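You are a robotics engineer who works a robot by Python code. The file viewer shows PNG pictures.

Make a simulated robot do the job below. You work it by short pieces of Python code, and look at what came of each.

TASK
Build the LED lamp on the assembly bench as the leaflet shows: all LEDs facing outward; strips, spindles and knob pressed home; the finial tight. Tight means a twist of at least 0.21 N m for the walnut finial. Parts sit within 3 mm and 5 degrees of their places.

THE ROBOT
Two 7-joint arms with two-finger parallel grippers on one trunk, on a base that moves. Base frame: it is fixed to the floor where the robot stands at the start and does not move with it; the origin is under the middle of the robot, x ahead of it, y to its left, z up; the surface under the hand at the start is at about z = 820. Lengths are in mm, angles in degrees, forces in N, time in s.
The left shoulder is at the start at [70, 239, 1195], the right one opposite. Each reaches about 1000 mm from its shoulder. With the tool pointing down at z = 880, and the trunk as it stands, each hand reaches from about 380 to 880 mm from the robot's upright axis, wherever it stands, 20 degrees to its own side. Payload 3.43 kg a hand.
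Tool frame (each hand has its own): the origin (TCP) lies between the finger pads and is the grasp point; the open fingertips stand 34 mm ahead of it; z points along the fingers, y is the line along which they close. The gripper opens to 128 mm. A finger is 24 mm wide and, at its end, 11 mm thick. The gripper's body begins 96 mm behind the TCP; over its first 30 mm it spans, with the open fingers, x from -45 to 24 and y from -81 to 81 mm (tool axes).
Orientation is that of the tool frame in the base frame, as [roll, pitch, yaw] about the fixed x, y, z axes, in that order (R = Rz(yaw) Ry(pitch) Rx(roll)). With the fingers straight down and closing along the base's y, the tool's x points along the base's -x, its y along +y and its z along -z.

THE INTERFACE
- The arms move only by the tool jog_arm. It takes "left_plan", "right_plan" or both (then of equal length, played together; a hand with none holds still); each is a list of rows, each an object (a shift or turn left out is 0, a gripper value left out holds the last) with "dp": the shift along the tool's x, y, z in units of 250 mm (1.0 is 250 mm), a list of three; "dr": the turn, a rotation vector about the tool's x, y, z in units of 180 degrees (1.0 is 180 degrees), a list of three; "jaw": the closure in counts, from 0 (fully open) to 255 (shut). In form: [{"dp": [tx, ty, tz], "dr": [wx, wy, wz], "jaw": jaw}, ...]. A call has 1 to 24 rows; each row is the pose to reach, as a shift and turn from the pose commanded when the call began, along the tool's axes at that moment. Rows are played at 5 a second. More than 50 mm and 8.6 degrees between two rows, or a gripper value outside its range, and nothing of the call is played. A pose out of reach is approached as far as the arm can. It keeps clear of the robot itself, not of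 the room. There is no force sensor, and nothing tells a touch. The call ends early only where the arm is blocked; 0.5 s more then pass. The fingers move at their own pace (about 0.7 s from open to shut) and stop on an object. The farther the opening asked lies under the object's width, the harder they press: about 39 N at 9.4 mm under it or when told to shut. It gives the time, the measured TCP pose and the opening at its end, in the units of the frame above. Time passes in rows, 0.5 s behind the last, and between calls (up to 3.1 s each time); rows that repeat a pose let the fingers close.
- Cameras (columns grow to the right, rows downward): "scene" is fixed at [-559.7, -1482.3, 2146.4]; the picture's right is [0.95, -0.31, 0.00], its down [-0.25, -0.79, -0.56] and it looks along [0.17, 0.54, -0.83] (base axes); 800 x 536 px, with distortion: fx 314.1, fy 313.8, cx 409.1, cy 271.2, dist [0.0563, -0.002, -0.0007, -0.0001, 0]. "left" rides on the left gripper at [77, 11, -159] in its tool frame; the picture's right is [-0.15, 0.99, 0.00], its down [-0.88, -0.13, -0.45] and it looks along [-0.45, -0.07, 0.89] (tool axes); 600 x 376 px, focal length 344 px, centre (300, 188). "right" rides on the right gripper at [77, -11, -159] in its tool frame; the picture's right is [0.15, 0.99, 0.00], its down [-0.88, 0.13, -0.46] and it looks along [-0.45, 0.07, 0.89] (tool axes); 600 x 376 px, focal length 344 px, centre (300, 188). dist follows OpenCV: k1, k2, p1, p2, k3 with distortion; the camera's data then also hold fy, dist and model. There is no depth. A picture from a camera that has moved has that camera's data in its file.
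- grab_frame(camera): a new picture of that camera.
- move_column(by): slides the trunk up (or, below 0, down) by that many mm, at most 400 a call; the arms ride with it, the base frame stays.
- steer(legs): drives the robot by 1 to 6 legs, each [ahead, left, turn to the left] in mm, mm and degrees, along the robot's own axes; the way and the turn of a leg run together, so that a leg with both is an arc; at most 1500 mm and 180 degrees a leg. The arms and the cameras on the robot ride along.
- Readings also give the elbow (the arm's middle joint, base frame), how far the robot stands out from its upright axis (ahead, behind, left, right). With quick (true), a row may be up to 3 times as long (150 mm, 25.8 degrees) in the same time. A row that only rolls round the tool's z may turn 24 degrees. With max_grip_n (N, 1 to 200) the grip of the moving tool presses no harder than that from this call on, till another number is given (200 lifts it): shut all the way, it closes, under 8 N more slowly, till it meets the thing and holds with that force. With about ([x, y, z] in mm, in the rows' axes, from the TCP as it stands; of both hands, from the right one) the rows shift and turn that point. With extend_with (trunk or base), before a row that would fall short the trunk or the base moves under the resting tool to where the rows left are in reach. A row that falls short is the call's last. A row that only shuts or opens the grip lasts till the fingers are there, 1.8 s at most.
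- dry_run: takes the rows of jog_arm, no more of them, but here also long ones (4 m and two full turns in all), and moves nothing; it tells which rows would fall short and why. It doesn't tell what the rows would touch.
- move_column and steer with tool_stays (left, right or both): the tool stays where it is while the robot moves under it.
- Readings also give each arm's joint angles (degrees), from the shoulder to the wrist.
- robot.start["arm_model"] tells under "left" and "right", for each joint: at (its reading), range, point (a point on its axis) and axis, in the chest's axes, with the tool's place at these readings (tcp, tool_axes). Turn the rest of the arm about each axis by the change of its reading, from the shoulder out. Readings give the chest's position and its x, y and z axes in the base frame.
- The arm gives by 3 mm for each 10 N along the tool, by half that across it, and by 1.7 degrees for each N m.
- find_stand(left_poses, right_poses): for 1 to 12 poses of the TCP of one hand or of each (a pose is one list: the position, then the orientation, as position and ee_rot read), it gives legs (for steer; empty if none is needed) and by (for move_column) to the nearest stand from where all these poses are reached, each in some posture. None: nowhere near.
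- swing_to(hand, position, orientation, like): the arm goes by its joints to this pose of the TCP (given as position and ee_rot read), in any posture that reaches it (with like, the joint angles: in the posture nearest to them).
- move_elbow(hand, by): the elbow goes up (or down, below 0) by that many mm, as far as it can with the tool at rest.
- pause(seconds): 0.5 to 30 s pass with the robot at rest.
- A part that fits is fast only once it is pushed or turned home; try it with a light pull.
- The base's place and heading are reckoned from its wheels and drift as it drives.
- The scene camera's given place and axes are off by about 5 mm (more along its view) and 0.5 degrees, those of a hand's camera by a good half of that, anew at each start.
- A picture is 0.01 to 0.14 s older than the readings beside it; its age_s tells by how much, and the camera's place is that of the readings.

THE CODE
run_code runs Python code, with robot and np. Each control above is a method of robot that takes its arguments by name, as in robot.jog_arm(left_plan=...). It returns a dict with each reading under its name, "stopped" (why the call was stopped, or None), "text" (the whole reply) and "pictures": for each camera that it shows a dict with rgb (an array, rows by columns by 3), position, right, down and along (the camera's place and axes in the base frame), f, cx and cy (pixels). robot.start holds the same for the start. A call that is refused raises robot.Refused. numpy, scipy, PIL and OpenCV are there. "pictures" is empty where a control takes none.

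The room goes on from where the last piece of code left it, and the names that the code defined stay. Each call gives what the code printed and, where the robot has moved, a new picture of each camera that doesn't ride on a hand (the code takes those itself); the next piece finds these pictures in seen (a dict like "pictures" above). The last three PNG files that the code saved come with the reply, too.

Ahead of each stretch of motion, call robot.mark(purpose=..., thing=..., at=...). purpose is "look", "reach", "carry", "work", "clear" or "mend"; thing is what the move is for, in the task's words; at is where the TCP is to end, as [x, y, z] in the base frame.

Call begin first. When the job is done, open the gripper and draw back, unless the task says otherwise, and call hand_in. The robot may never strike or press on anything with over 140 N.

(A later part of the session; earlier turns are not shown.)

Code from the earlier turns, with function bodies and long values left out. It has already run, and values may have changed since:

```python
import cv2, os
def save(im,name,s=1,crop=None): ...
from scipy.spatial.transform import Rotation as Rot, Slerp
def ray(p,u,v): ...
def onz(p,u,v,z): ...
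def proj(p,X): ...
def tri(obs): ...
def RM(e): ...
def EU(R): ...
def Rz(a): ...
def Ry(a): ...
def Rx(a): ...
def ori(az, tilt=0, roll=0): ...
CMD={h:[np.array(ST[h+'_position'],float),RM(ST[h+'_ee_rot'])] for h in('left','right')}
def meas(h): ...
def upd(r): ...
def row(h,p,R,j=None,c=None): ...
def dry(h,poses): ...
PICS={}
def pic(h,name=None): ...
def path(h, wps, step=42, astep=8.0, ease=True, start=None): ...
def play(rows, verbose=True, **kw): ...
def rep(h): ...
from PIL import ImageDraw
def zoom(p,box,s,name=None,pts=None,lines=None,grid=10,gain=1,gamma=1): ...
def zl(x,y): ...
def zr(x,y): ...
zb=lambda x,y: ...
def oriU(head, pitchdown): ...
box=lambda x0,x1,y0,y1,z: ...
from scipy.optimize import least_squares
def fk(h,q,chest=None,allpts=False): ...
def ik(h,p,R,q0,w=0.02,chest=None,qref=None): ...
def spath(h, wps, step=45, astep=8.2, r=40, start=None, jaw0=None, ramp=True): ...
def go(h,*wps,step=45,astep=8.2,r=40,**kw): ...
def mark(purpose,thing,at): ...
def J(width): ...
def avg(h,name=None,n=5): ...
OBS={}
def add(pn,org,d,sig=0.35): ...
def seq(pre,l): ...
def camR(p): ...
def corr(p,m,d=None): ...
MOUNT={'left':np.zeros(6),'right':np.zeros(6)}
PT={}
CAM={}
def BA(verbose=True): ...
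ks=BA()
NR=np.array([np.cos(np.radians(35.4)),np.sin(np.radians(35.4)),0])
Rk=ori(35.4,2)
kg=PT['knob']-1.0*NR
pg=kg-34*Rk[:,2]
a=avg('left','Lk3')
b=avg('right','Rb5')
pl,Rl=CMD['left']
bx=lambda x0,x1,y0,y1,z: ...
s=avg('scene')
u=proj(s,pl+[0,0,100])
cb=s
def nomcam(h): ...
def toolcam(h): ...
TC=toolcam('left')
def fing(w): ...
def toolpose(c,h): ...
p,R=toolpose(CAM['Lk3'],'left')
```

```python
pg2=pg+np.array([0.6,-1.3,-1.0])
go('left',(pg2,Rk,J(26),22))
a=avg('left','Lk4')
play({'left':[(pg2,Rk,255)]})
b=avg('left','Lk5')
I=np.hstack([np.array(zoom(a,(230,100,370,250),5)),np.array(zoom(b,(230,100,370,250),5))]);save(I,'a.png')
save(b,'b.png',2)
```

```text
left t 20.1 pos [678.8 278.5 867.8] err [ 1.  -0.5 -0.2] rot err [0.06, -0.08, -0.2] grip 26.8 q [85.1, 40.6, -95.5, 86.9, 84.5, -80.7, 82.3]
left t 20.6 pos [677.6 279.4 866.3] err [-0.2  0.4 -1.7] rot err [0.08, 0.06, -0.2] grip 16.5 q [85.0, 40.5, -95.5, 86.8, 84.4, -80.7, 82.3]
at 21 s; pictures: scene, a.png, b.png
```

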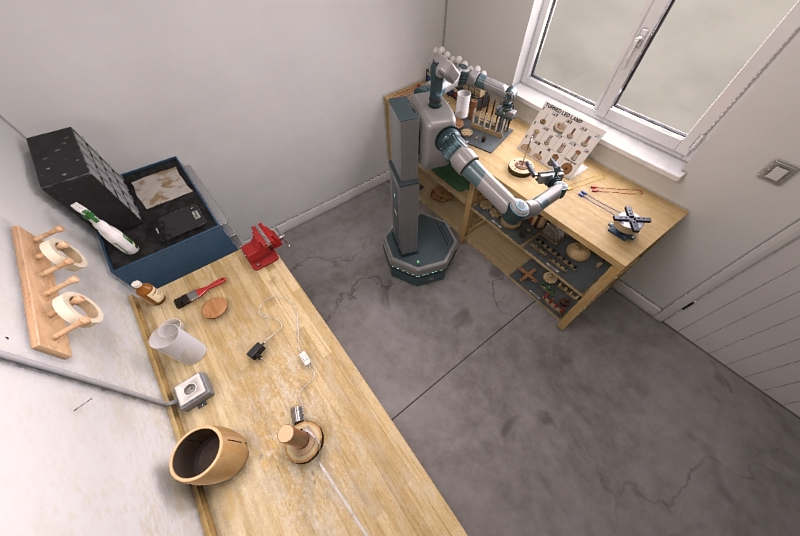

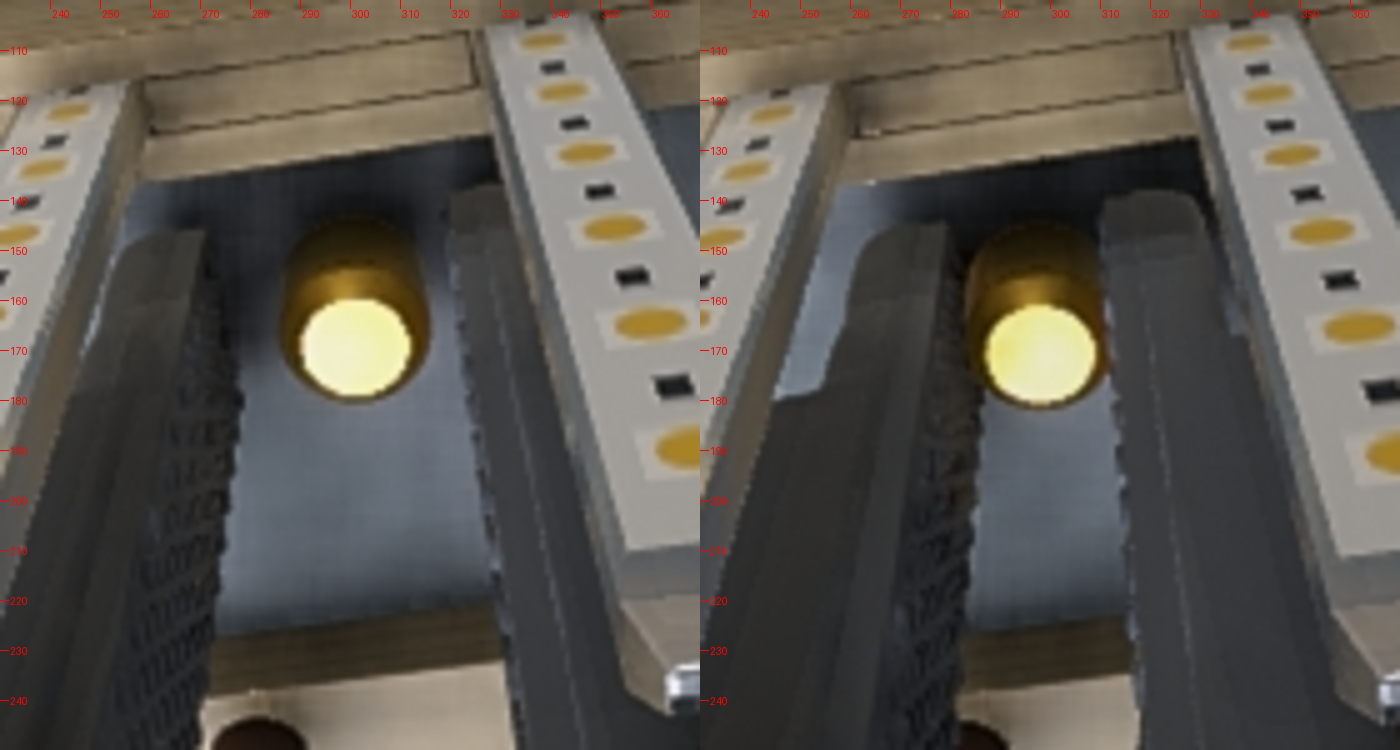

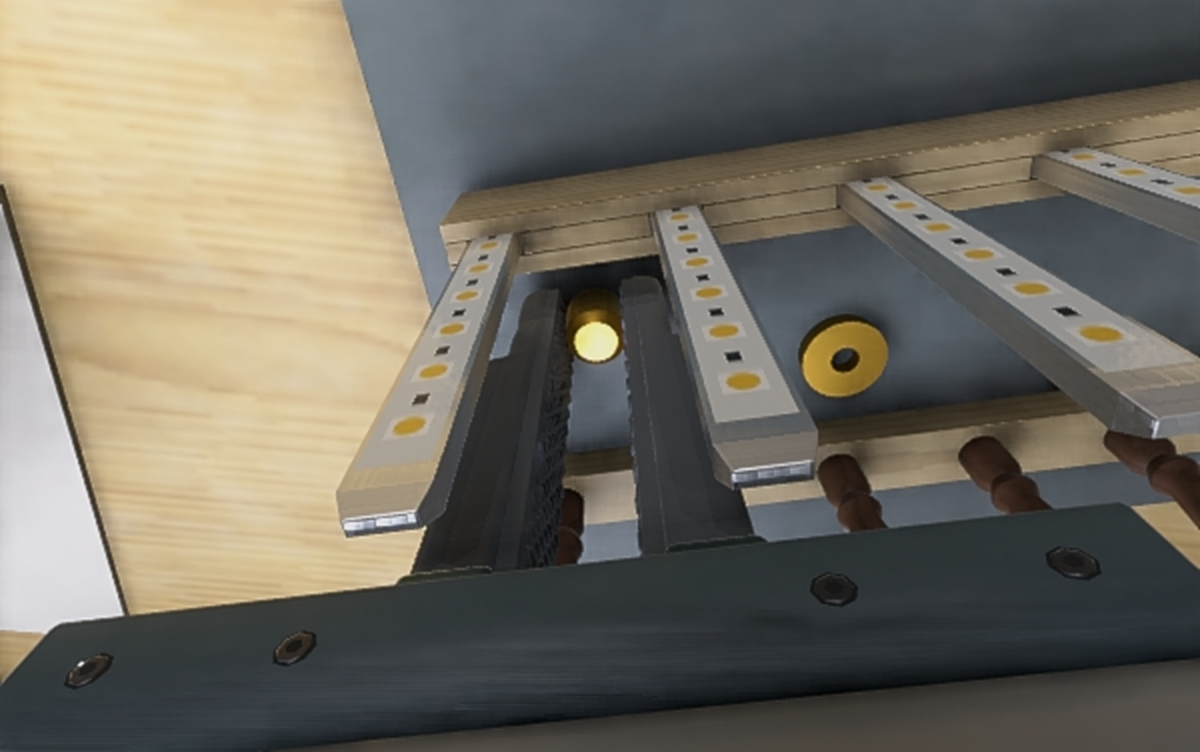

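```python
H=np.array([PT['h%d'%i] for i in range(1,7)]);BC=H.mean(0);print(BC,np.linalg.norm(H-BC,axis=1),np.degrees(np.arctan2(*(H-BC)[:,1::-1].T)))
Rs=ori(19,2)
ps=PT['shaft']+[0,0,14+41.0]-0.5*np.array([.945,.326,0]);print(ps)
mark('carry','knob',ps-[0,0,25])
p0=CMD['left'][0]
go('left',(p0+[0,0,70],Rk,None,25),(p0+[0,0,185],Rk),((ps[0]-4,ps[1]+10,1040),Rs),(ps+[-2,0,60],Rs),(ps,Rs,None,25),r=45)
a=avg('left','Lk6');b=avg('right','Rk6')
save(a,'a.png',2);zoom(b,(190,120,350,260),8,'b.png');zoom(a,(220,80,380,220),8,'c.png')
```

```text
[635.8 -98.8 856.1] [60.8 60.6 60.7 60.7 60.7 60.7] [ 108.9   49.   -10.9  -71.  -130.9  169.1]
[ 576.1 -119.2  922.2]
left t 25.3 pos [ 575.9 -120.2  921.7] err [-0.2 -1.  -0.5] rot err [0.12, 0.25, 0.01] grip 16.5 q [89.6, 0.4, -94.7, 84.7, 88.2, -85.7, 103.5]
at 25 s; pictures: scene, a.png, b.png, c.png
```

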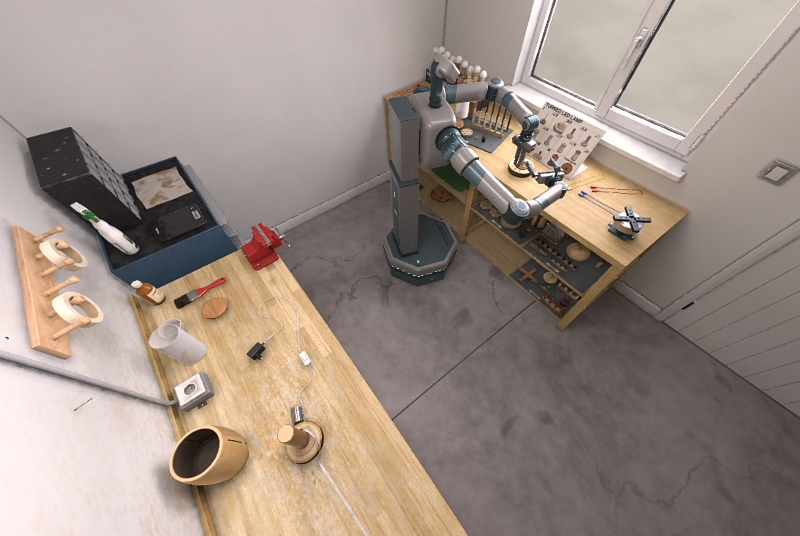

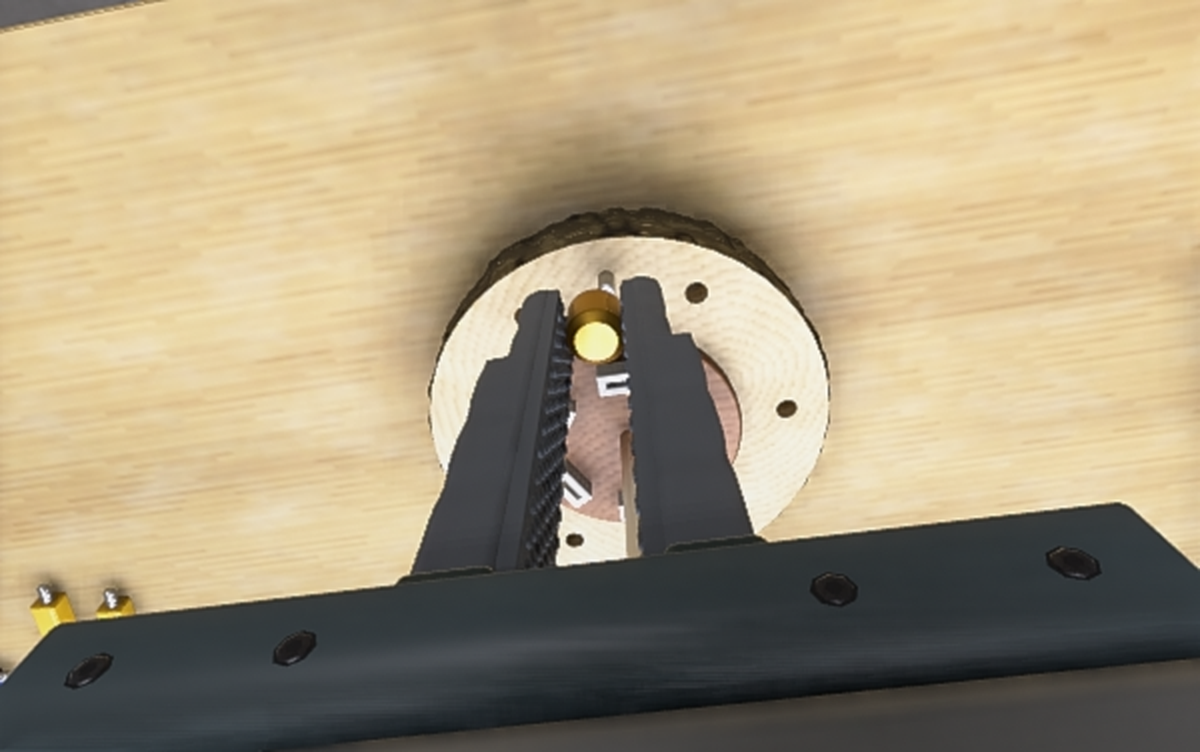

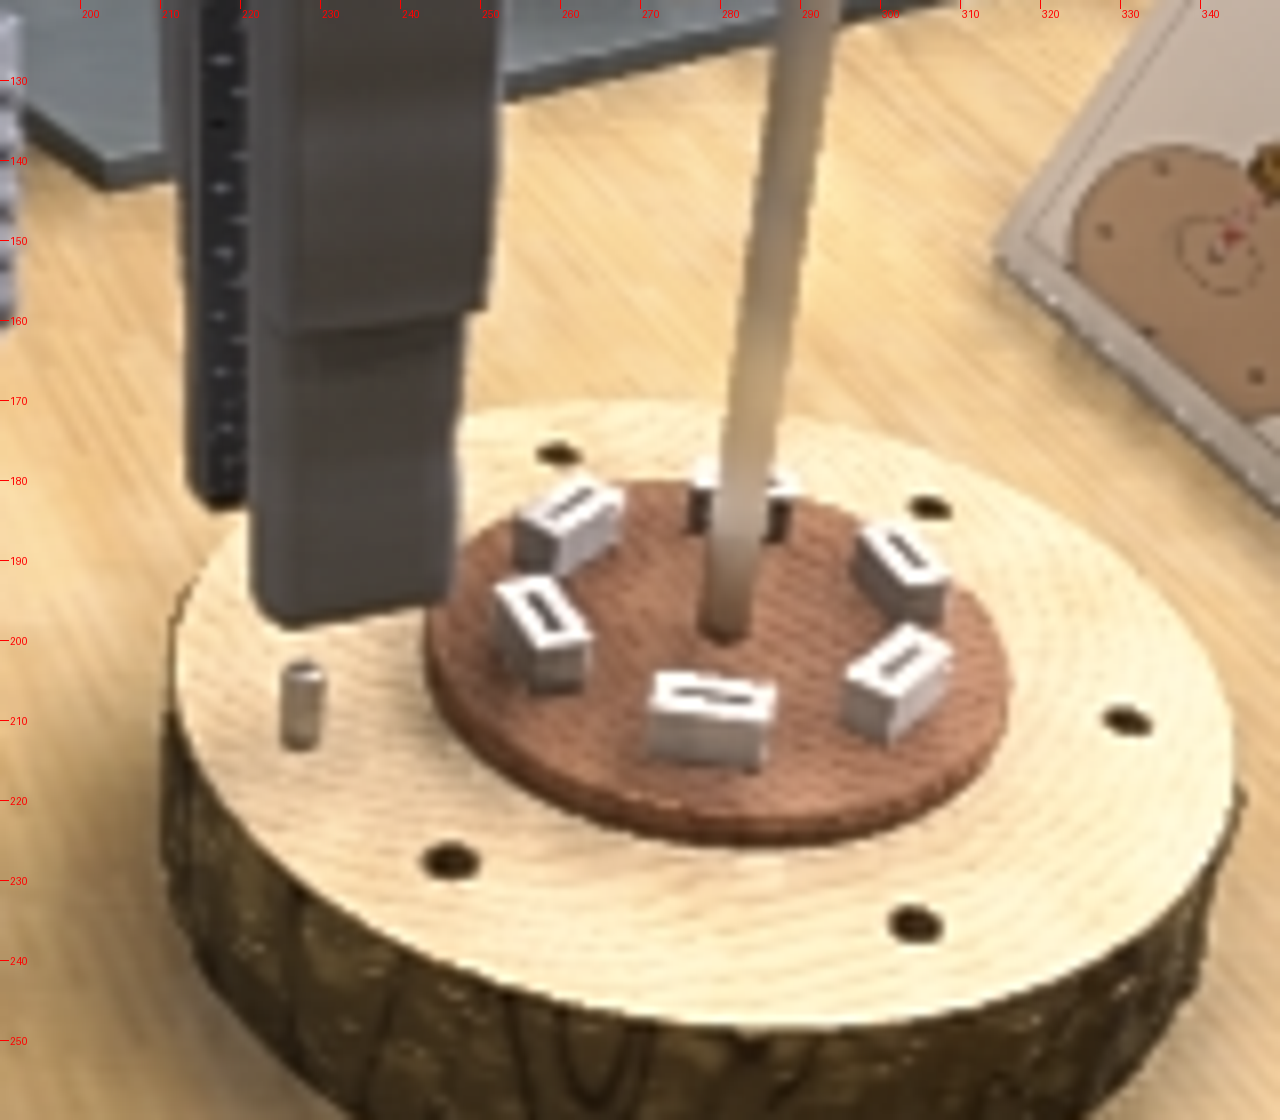

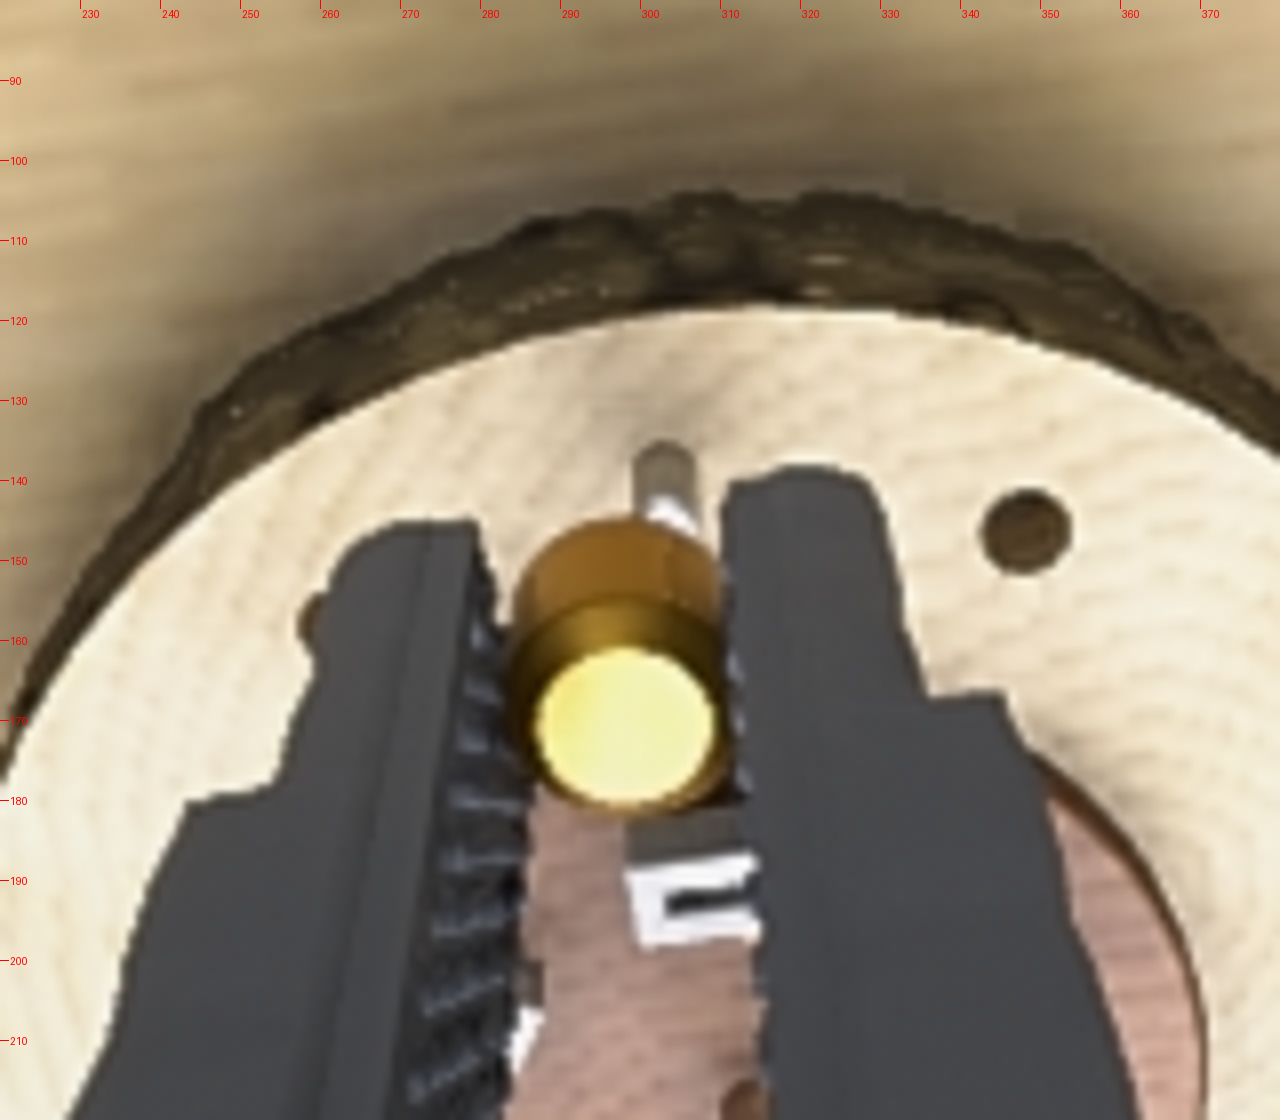

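```python
from scipy.ndimage import map_coordinates, gaussian_filter
def prep(p):
    if '_f' not in p or p['_f'] is None: p['_f']=gaussian_filter(p['rgb'].astype(float),(0.4,0.4,0))
    return p['_f']
def samp(p,uv):
    F=prep(p);return np.stack([map_coordinates(F[:,:,k],[uv[...,1]-.5,uv[...,0]-.5],order=1,mode='nearest') for k in range(3)],-1)
def edges(p,uv,nrm,half=2.0,pol=0,thr=10,w=None):
    # returns offset along nrm of the strongest edge; pol=+1: gets brighter along nrm
    t=np.arange(-half-1,half+1.001,0.125);S=samp(p,uv[:,None,:]+t[None,:,None]*nrm[:,None,:])
    G=S[:,8:]-S[:,:-8];tt=t[4:-4]
    if w is not None: g=G@np.array(w,float)*(pol if pol else 1);g=g if pol else np.abs(g)
    elif pol: g=pol*G.mean(2)
    else: g=np.linalg.norm(G,axis=2)/np.sqrt(3)
    k=g.argmax(1);gm=g.max(1);ok=(gm>thr)&(k>3)&(k<len(tt)-4)
    W=np.clip(g-0.5*gm[:,None],0,None)*(np.abs(tt[None]-tt[k][:,None])<1.3)
    off=(W*tt).sum(1)/np.maximum(W.sum(1),1e-9)
    ok&=(uv[:,0]>3)&(uv[:,0]<597)&(uv[:,1]>3)&(uv[:,1]<373)
    return off,ok,gm
def circ(c,r,n=40,R=None,a0=0,a1=360):
    a=np.radians(np.linspace(a0,a1,n,endpoint=(a1-a0)<360));R=np.eye(3) if R is None else R
    P=np.c_[np.cos(a),np.sin(a),0*a]@R.T;return np.array(c)+r*P,P   # points, outward normals
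def imnorm(cam,P,N,T=None):
    if T is None: T=np.cross([0,0,1.],N)
    uv=proj(cam,P);t=proj(cam,P+0.05*T)-uv;n=np.c_[t[:,1],-t[:,0]];n/=np.linalg.norm(n,axis=1)[:,None]
    s=np.sign(((proj(cam,P+0.05*N)-uv)*n).sum(1));return uv,n*s[:,None]
def rect(c,az,a,b,n=6):
    # a: half size radial, b: half size tangential
    e=np.array([np.cos(np.radians(az)),np.sin(np.radians(az)),0]);t=np.array([-e[1],e[0],0]);P=[];N=[]
    for s in(-1,1):
        for x in np.linspace(-b+1.2,b-1.2,n): P.append(c+s*a*e+x*t);N.append(s*e)
        for x in (np.linspace(-a+1.2,a-1.2,3) if a>2 else [0]): P.append(c+s*b*t+x*e);N.append(s*t)
    return np.array(P),np.array(N)
def pol2(r,az,z=0): return np.array([r*np.cos(np.radians(az)),r*np.sin(np.radians(az)),z])
B=dict(x=635.8,y=-98.8,yaw=199.0,z=856.1,Rrim=78.,Rh=60.7,rh=3.6,Rs=28.4,zs=871.3,sa=4.3,sb=8.3,la=1.1,lb=4.8,Rhub=43.5,zhub=861.5)
def base_curves(B,which):
    c=np.array([B['x'],B['y'],0]);out=[]
    if 'rim' in which: out.append(('rim',*circ(c+[0,0,B['z']],B['Rrim'],120),-1))
    if 'hub' in which: out.append(('hub',*circ(c+[0,0,B['zhub']],B['Rhub'],60),0))
    for i in range(6):
        az=B['yaw']+60*i
        if 'h' in which or 'h%d'%i in which: out.append(('h%d'%i,*circ(c+pol2(B['Rh'],az+30,B['z']),B['rh'],16),1))
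        if 's' in which or 's%d'%i in which:
            out.append(('s%d'%i,*rect(c+pol2(B['Rs'],az,B['zs']),az,B['sa'],B['sb']),-1))
            out.append(('l%d'%i,*rect(c+pol2(B['Rs'],az,B['zs']),az,B['la'],B['lb']),1))
    return out
def hidden(p,uv,extra=None):
    # own fingers / gripper body of the camera's hand, plus extra polygons
    h=p['hand'];T=toolcam(h);m=np.zeros((376,600),np.uint8);w=p.get('grip',128)
    for s in(-1,1):
        for (y0,y1,z0,z1,x) in((0,12,5,35,13),(0,20,-40,9,14),(0,27,-96,-40,15)):
            V=[[sx*x,s*(w/2+y),z] for sx in(-1,1) for y in(y0-1,y1) for z in(z0,z1)]
            cv2.fillConvexPoly(m,cv2.convexHull(proj(T,V).round().astype(np.int32)),1)
    cv2.fillConvexPoly(m,np.array([[0,310],[600,245],[600,376],[0,376]] if h=='left' else [[0,236],[600,300],[600,376],[0,376]],np.int32),1)
    for e in (extra or []): cv2.fillConvexPoly(m,cv2.convexHull(np.array(e).round().astype(np.int32)),1)
    m=cv2.dilate(m,np.ones((3,3),np.uint8))
    return m[np.clip(uv[:,1].astype(int),0,375),np.clip(uv[:,0].astype(int),0,599)]>0
def cylpoly(cam,c,r,z0,z1): return np.r_[proj(cam,circ([c[0],c[1],z0],r,16)[0]),proj(cam,circ([c[0],c[1],z1],r,16)[0])]
def find(p,cam,curves,half,extra=None,thr=12):
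    out=[]
    for n,P,N,pol in curves:
        uv,nr=imnorm(cam,P,N);off,ok,g=edges(p,uv,nr,min(half,1.2) if n[0]=='l' else half,pol,thr);ok&=~hidden(p,uv,extra)
        out.append((np.where(ok)[0],(uv+off[:,None]*nr)[ok],nr[ok]))
    return out
def eres(cam,curves,fd,sig=0.3):
    return np.concatenate([((proj(cam,P[i])-e)*nr).sum(1)/sig for (n,P,N,pol),(i,e,nr) in zip(curves,fd)])
def rodpoly(cam): return cylpoly(cam,(B['x'],B['y']),5.5,861,1047)
def resect(p,which=('rim','h','s'),extra=None,d0=None,halves=(3,2,1.5),name=None,verbose=True):
    m=MOUNT[p['hand']];d=np.zeros(6) if d0 is None else d0;cv=base_curves(B,which)
    for half in halves:
        cam=corr(p,m,d);ex=[rodpoly(cam)]+((extra(cam) if callable(extra) else extra) or [])
        fd=find(p,cam,cv if half<2.6 else [c if c[0][0] in 'rh' else (c[0],c[1][:0],c[2][:0],c[3]) for c in cv],half,ex)
        s=least_squares(lambda d:np.r_[eres(corr(p,m,d),cv,fd,0.4),d/np.array([1,1,1,.12,.12,.12])],d,loss='cauchy');d=s.x
    cam=corr(p,m,d);r=eres(cam,cv,fd,1);cam['d']=d;cam['fd']=fd
    if verbose: print('resect',p['hand'],d.round(2).tolist(),'n',len(r),'med',np.median(np.abs(r)).round(2))
    if name: CAM[name]=cam
    return cam
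def drawbase(cam,which=('rim','h','s')): return np.vstack([proj(cam,c[1]) for c in base_curves(B,which)])
fingpoly=[[(208,0),(254,0),(248,200),(208,200)]]
for n in('Rb1','Rb2','Lk6','Rk6'): c=resect(PICS[n],name='e'+n,extra=fingpoly if n=='Rk6' else None)
# refine the shape of the base on these four views
names=['Rb1','Rb2','Lk6','Rk6'];keys=['x','y','yaw','z','Rrim','Rh','rh','Rs','zs','sa','sb','la','lb']
x=np.r_[[B[k] for k in keys],np.concatenate([CAM['e'+n]['d'] for n in names])]
for it in range(3):
    Bx=dict(B,**dict(zip(keys,x)));D=x[len(keys):].reshape(-1,6);cv=base_curves(Bx,('rim','h','s'))
    FD=[]
    for n,d in zip(names,D):
        cam=corr(PICS[n],MOUNT[PICS[n]['hand']],d);FD.append(find(PICS[n],cam,cv,2.0 if it==0 else 1.5,[rodpoly(cam)]+(fingpoly if n=='Rk6' else [])))
    def f(x):
        cv=base_curves(dict(B,**dict(zip(keys,x))),('rim','h','s'));D=x[len(keys):].reshape(-1,6)
        return np.concatenate([eres(corr(PICS[n],MOUNT[PICS[n]['hand']],d),cv,fd,0.4) for n,d,fd in zip(names,D,FD)]+[(D/np.array([1,1,1,.12,.12,.12])).ravel()])
    s=least_squares(f,x,loss='cauchy');x=s.x
B.update(dict(zip(keys,x)));print({k:round(v,2) for k,v in B.items()});print(x[len(keys):].reshape(-1,6).round(2).tolist(),np.median(np.abs(s.fun))*.4)
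for n,d in zip(names,x[len(keys):].reshape(-1,6)): CAM['e'+n]=corr(PICS[n],MOUNT[PICS[n]['hand']],d)
def dots(I,box,s,pts,col=(0,255,0)):
    D=ImageDraw.Draw(I)
    for u,v in np.reshape(pts,(-1,2)): D.ellipse([(u-box[0])*s-1,(v-box[1])*s-1,(u-box[0])*s+1,(v-box[1])*s+1],fill=col)
    return I
bx=(205,160,355,260);dots(zoom(PICS['Rb2'],bx,9),bx,9,drawbase(CAM['eRb2'])).save('a.png')
bx=(205,100,425,290);dots(zoom(PICS['Lk6'],bx,6),bx,6,drawbase(CAM['eLk6'])).save('b.png')
```

```text
resect right [-0.68, -1.32, 6.42, -0.13, 0.04, 0.0] n 372 med 0.39
resect right [-0.6, -3.91, 4.84, -0.23, -0.01, 0.03] n 361 med 0.3
resect left [0.25, -4.01, 5.61, -0.02, 0.84, -0.01] n 96 med 0.2
resect right [0.55, -2.5, 5.82, -0.18, -0.01, -0.08] n 320 med 0.31
{'x': np.float64(637.13), 'y': np.float64(-95.63), 'yaw': np.float64(199.0), 'z': np.float64(852.18), 'Rrim': np.float64(77.56), 'Rh': np.float64(61.43), 'rh': np.float64(3.66), 'Rs': np.float64(29.17), 'zs': np.float64(867.41), 'sa': np.float64(4.33), 'sb': np.float64(8.34), 'la': np.float64(1.2), 'lb': np.float64(5.1), 'Rhub': 43.5, 'zhub': 861.5}
[[-0.25, 0.39, 0.36, 0.14, -0.08, 0.02], [0.41, -0.4, -0.29, -0.13, -0.06, -0.01], [-0.69, -0.66, -1.75, 0.04, 0.03, -0.09], [2.44, 0.69, 0.46, -0.02, 0.02, -0.01]] 0.12720217328316014
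at 25 s; pictures: a.png, b.png
```

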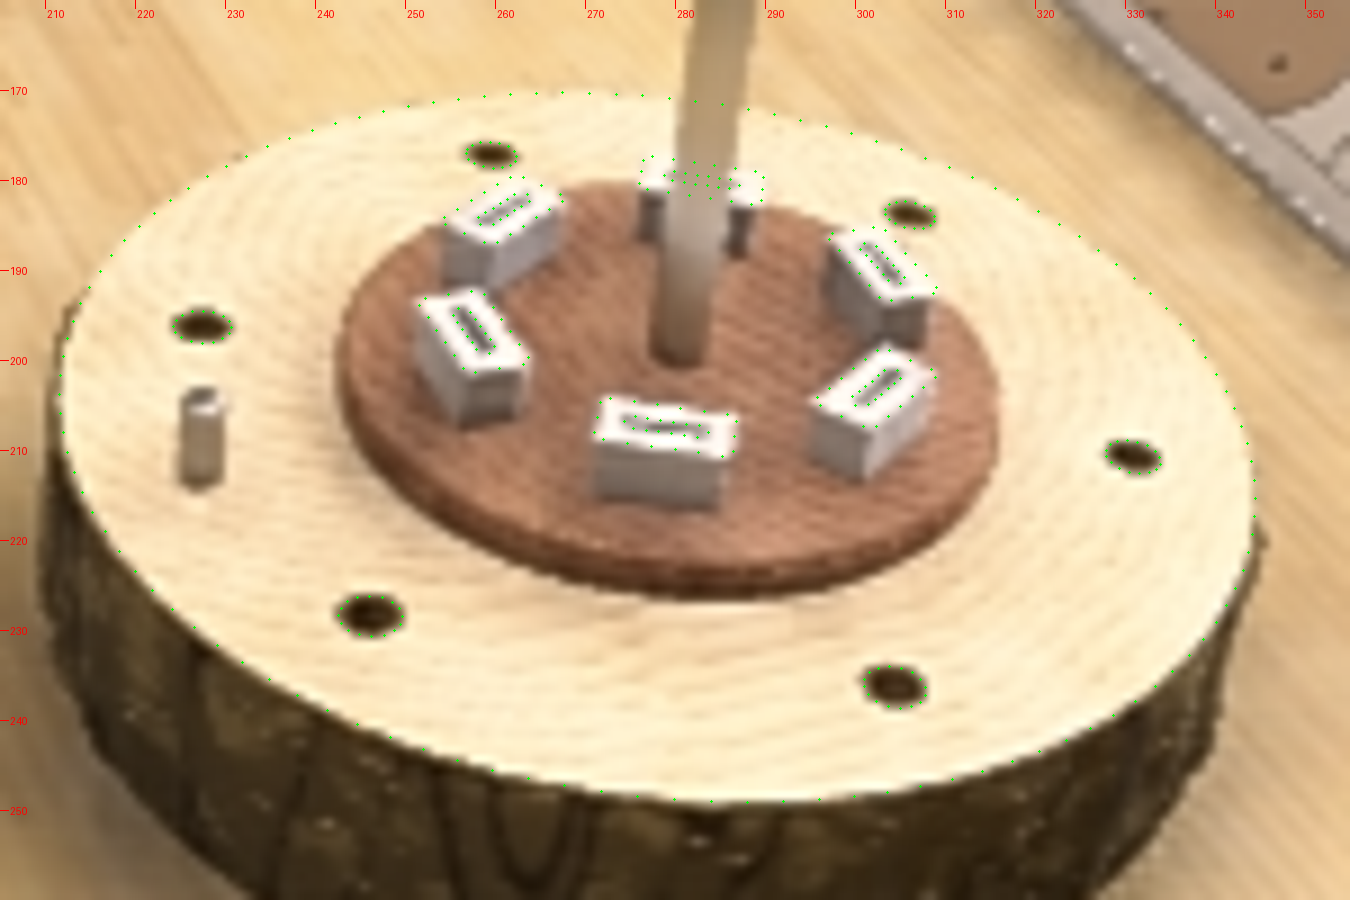

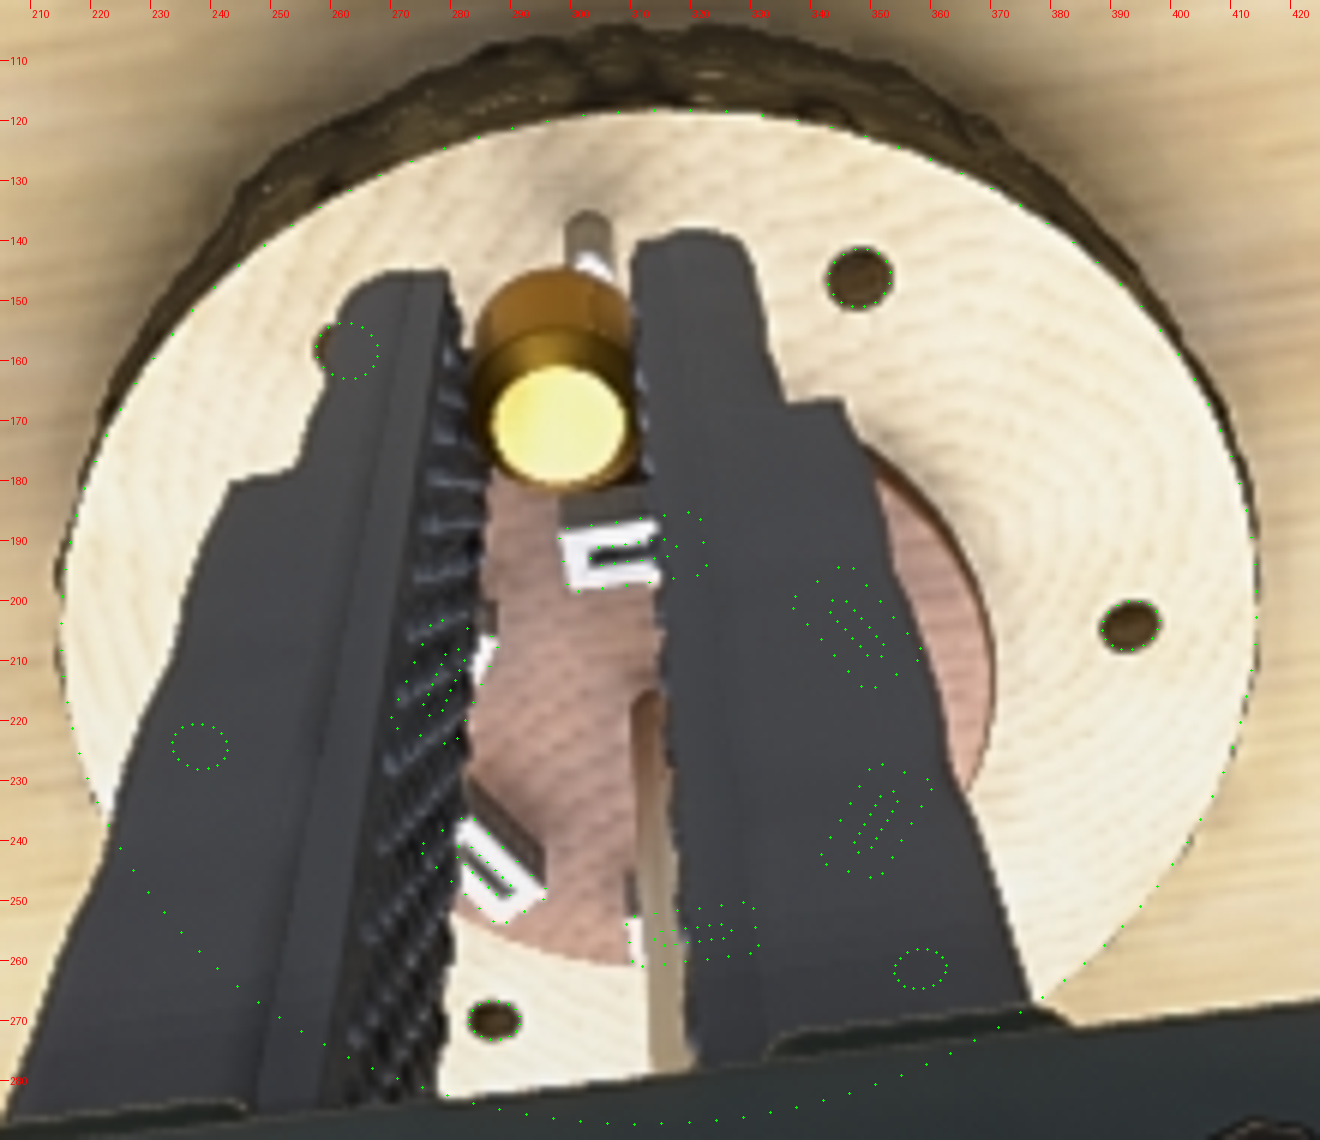

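```python
I=np.vstack([np.array(zoom(PICS['Lk4'],(160,95,460,280),5))]);save(I,'a.png')
zoom(PICS['Lk5'],(160,95,460,280),5,'b.png')
def shaftfit(names):
    x=np.array([B['x']-59.3,B['y']-20.3,3.0])
    for it in range(3):
        data=[]
        for n in names:
            cam=CAM['e'+n];p=PICS[n];v=cam['position']-np.array([x[0],x[1],0]);az=np.degrees(np.arctan2(v[1],v[0]))
            def cv(x,az=az,n=n):
                P,N=circ([x[0],x[1],B['z']],x[2],7,None,az-70,az+70);out=[('b',P,N,np.cross([0,0,1.],N))]
                for s in(-90,90):
                    zs=np.linspace(1,8 if n!='Lk6' else 6,5);N=np.tile(pol2(1,az+s),(5,1))
                    out.append(('e',np.array([x[0],x[1],B['z']])+x[2]*N+zs[:,None]*[0,0,1.],N,np.tile([0,0,1.],(5,1))))
                return out
            fd=[]
            for nm,P,N,T in cv(x):
                uv,nr=imnorm(cam,P,N,T);off,ok,g=edges(p,uv,nr,2,1,8);fd.append((np.where(ok)[0],(uv+off[:,None]*nr)[ok],nr[ok]))
            data.append((cam,cv,fd))
        s=least_squares(lambda x:np.concatenate([eres(c,cv(x),fd) for c,cv,fd in data]),x,loss='cauchy');x=s.x
    return x,np.median(np.abs(s.fun))*.3,len(s.fun)
for nm in(['Rb1','Rb2','Rk6','Lk6'],['Lk6'],['Rb1','Rb2','Rk6']):
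    x,e,n=shaftfit(nm);print(x.round(2).tolist(),e,n,np.hypot(x[0]-B['x'],x[1]-B['y']),np.degrees(np.arctan2(x[1]-B['y'],x[0]-B['x'])))
print(tri([(CAM['eRb1'],*OBS[('Rb1','shaft')][:2]),(CAM['eRb2'],*OBS[('Rb2','shaft')][:2])]))
```

```text
[577.08, -116.35, 2.82] 0.08014152478903704 68 63.52849039384358 -160.96071625215262
[577.09, -116.37, 2.85] 0.0320812215728479 17 63.52154030883483 -160.93528069347374
[577.08, -116.13, 2.85] 0.09145416740261403 51 63.45800133660376 -161.150405265728
(array([ 577.2, -116.1,  863.6]), [0.18256899450088496, 0.1825689945006231])
at 25 s; pictures: a.png, b.png
```

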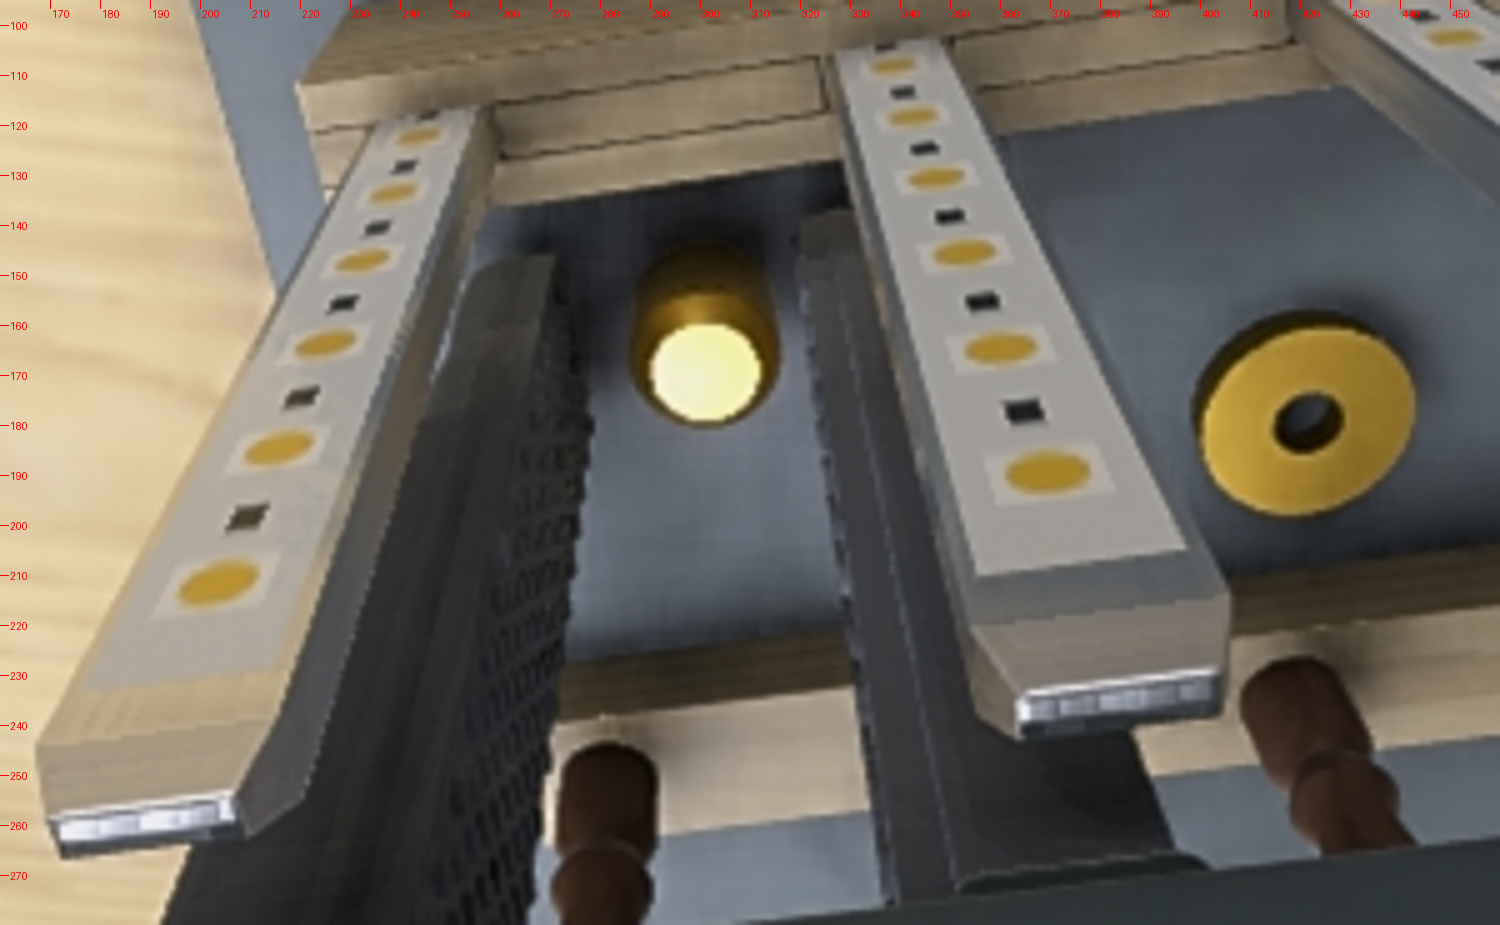

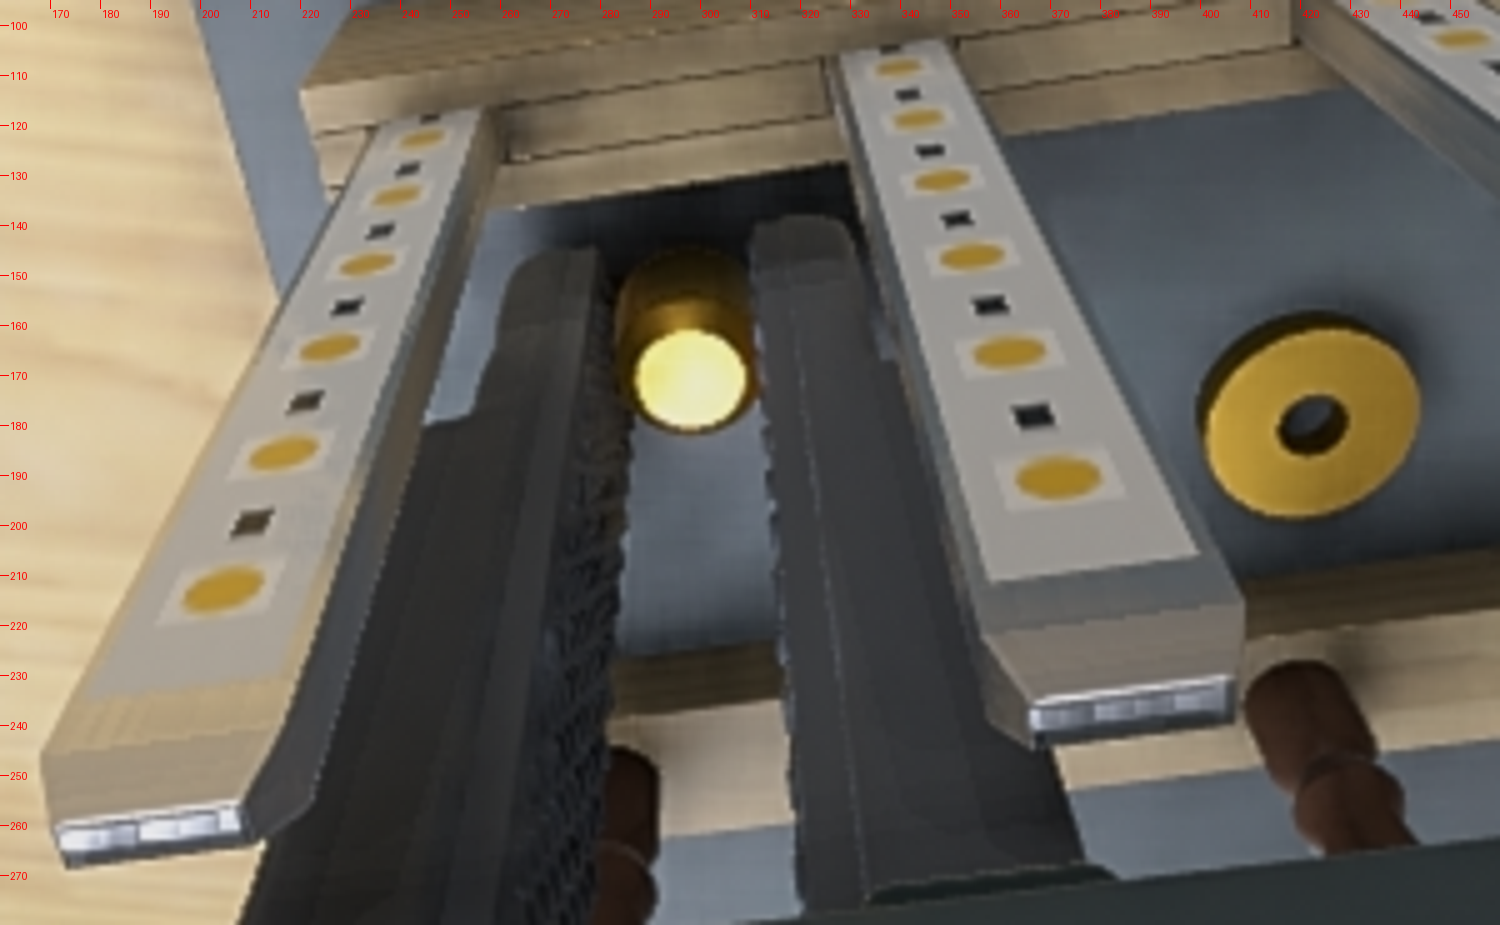

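```python
add('Lk4',(160,95,5),{'st1':(147,825),'st2':(1120,703),'knob':(706,372),'wash':(1308,422),'rkL':(298,86)})
add('Lk5',(160,95,5),{'st1':(153,834),'st2':(1133,709),'wash':(1313,424),'rkL':(301,91)})
def addbase(n,cam,sig=0.15,tag=''):
    c=np.array([B['x'],B['y'],0])
    for i in range(6):
        OBS[(n,tag+'H%d'%i)]=(*proj(cam,c+pol2(B['Rh'],B['yaw']+60*i+30,B['z'])),sig)
for k in list(OBS):
    if k[1] in['h%d'%i for i in range(1,7)]+['s%d'%i for i in range(1,7)]+['shaft']: del OBS[k]
for n in('Rb1','Rb2','Lk6','Rk6'): addbase(n,CAM['e'+n])
BA()
H=np.array([PT['H%d'%i] for i in range(6)]);print(H.mean(0),np.linalg.norm(H-H.mean(0),axis=1).round(2).tolist())
for k in('knob','wash','mat1','mat2','st1','st6','tip1','rkL','rkS'): print(k,PT[k])
for n in('Lk3','Lk4','Lk5'):
    p,R=toolpose(CAM[n],'left');print(n,p,R.T@(PT['knob']-p))
print(pg+[0,0,60],pg2)
TC=toolcam('left')
p=PICS['Lk6'];up=R.T@np.array([0,0,1.]);print(up.round(3).tolist())
Rup=Rot.align_vectors([up],[[0,0,1.]])[0].as_matrix()
zt=(toolpose(CAM['Lk4'],'left')[1].T@(PT['knob']-toolpose(CAM['Lk4'],'left')[0]))[2]
def circfit(p,cam,x,R,a0,a1,pol,n=30,half=2.5,fixr=None,w=None,thr=10):
    z=x[2]
    def cv(y): 
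        P,N=circ([y[0],y[1],z],fixr or y[2],n,R,a0,a1);return [('c',P,N,np.cross(R[:,2],N))]
    y=np.array([x[0],x[1],x[3]])
    for it in range(3):
        _,P,N,T=cv(y)[0];uv,nr=imnorm(cam,P,N,T);off,ok,g=edges(p,uv,nr,half if it==0 else 1.5,pol,thr,w)
        fd=[(np.where(ok)[0],(uv+off[:,None]*nr)[ok],nr[ok])]
        s=least_squares(lambda y:np.r_[eres(cam,cv(y),fd),(y[2]-x[3])*.01],y,loss='cauchy');y=s.x
    return np.array([y[0],y[1],z,fixr or y[2]]),round(np.median(np.abs(s.fun))*.3,2),int(ok.sum())
c0=onz(TC,298,170.7,zt);print(circfit(p,TC,[*c0,6.2],Rup,0,360,-1))
for dz in(18,20,22,24):
    c1=c0-up*dz
    for a in(0,180):
        P,_=circ(c1,8.5,3,Rup,a-50,a+50)
        if P[1,0]>c1[0]: print(dz,c1,circfit(p,TC,[*c1,8.5],Rup,a-65,a+65,1,fixr=8.5,w=[0,.3,.7]))
```

```text
L0 [0.42, -0.2, 0.01, -0.05, -0.08, 0.02] rms 0.14 []
Lk1 [-0.16, 0.36, -0.11, 0.04, -0.06, -0.02] rms 0.21 []
Lk2 [0.15, -0.64, 0.31, -0.02, 0.14, 0.03] rms 0.2 []
Lk3 [-0.57, 0.48, -0.21, 0.03, -0.05, -0.02] rms 0.1 []
Lk4 [-0.11, 0.28, 0.66, 0.0, 0.02, 0.04] rms 0.05 []
Lk5 [0.15, -0.05, -0.5, -0.03, 0.07, -0.02] rms 0.09 []
Lk6 [-0.29, -0.42, -0.28, -0.01, 0.02, -0.05] rms 0.01 []
R0 [0.33, 0.09, -0.2, 0.04, -0.04, -0.05] rms 0.28 [('st3', [1.0, -0.4])]
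Rb1 [-0.46, 0.16, 0.57, 0.06, 0.04, 0.05] rms 0.02 []
Rb2 [-0.31, -0.59, -0.43, -0.09, -0.01, 0.04] rms 0.24 []
Rk6 [0.94, 0.48, 0.22, 0.02, -0.03, -0.03] rms 0.03 []
{'left': [0.92, -1.45, 0.14, 0.06, -0.01, 0.14], 'right': [1.01, 0.8, -0.39, -0.15, -0.08, -0.14]} [0.93, 0.96, 1.23, 0.11, 0.11, 0.11, 1.18, 1.08, 1.41, 0.11, 0.11, 0.12]
[636.1 -96.  853.7] [61.18, 61.24, 61.24, 61.16, 61.21, 61.24]
knob [678.2 281.  849. ]
wash [656.3 353.6 836.4]
mat1 [533.4 115.1 828. ]
mat2 [794.3 299.7 826.7]
st1 [661.7 242.2 962.7]
st6 [531.7 425.1 962.6]
tip1 [ 739.6  297.7 1010.3]
rkL [663.6 229.  860.2]
rkS [737.8 283.7 841.6]
Lk3 [677.  282.1 930.2] [ 2.8 -1.5 81.2]
Lk4 [678.2 279.3 869.3] [-0.2  1.4 20.3]
Lk5 [678.2 278.8 868.7] [-0.5  1.8 19.7]
[677.2 280.3 929. ] [677.8 279.  868. ]
[-0.036, 0.002, -0.999]
(array([-0.9, -0.5, 20.3,  6.2]), np.float64(0.05), 30)
18 [-0.1 -0.6 38.3] (array([ 0. , -0.5, 38.3,  8.5]), np.float64(0.09), 30)
20 [-0.  -0.6 40.3] (array([-0.7, -0.7, 40.3,  8.5]), np.float64(0.11), 30)
22 [ 0.  -0.6 42.3] (array([-1.3, -0.8, 42.3,  8.5]), np.float64(0.13), 30)
24 [ 0.1 -0.6 44.3] (array([-2. , -1. , 44.3,  8.5]), np.float64(0.14), 30)
at 25 s; pictures: none, as the robot has not moved
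```

```python
SH=np.array([577.1,-116.3,863.6]);kb=np.array([0,-0.6,41.])
p,R=toolpose(CAM['eLk6'],'left');w=p+R@kb;print('knob bottom',w,'off',SH-w,'tool',p,CMD['left'][0],'axis',(R@up).round(3).tolist())
d=SH-w;d[2]+=4
go('left',(CMD['left'][0]+d,Rs,None,8))
a=avg('left','Lk7');b=avg('right','Rk7')
c=resect(a,name='eLk7');p,R=toolpose(c,'left');w=p+R@kb;print('knob bottom',w,'off',SH-w,'tool',p,CMD['left'][0])
cb=resect(b,name='eRk7',extra=[[(208,0),(256,0),(250,215),(208,215)]])
def fingw(cam,p,R,w): return [[proj(cam,p+R@np.array([x,s*(w/2+y),z])) for x,y,z in[(12,0,-20),(12,0,34),(12,11,34),(-12,11,34),(-12,11,-20)]] for s in(-1,1)]
zoom(b,(195,140,295,240),10,'b.png',lines=fingw(cb,p,R,16.5));zoom(a,(240,110,370,210),9,'a.png',pts=[proj(c,SH),proj(c,w)])
```

```text
knob bottom [ 577.5 -120.1  882.5] off [ -0.4   3.8 -18.9] tool [ 576.2 -120.1  923.4] [ 576.1 -119.2  922.2] axis [0.005, 0.001, 1.0]
left t 26.3 pos [ 574.7 -115.7  907.7] err [-1.  -0.3  0.3] rot err [0.12, 0.25, 0.01] grip 16.5 q [89.5, 0.9, -96.9, 85.3, 88.2, -83.5, 103.7]
resect left [0.78, -0.63, -0.07, 0.02, -0.1, -0.02] n 82 med 0.13
knob bottom [ 577.6 -114.5  869.4] off [-0.5 -1.8 -5.8] tool [ 576.1 -114.4  910.3] [ 575.7 -115.4  907.4]
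resect right [2.65, -0.18, 0.7, -0.02, 0.0, -0.04] n 318 med 0.12
at 26 s; pictures: scene, b.png, a.png
```

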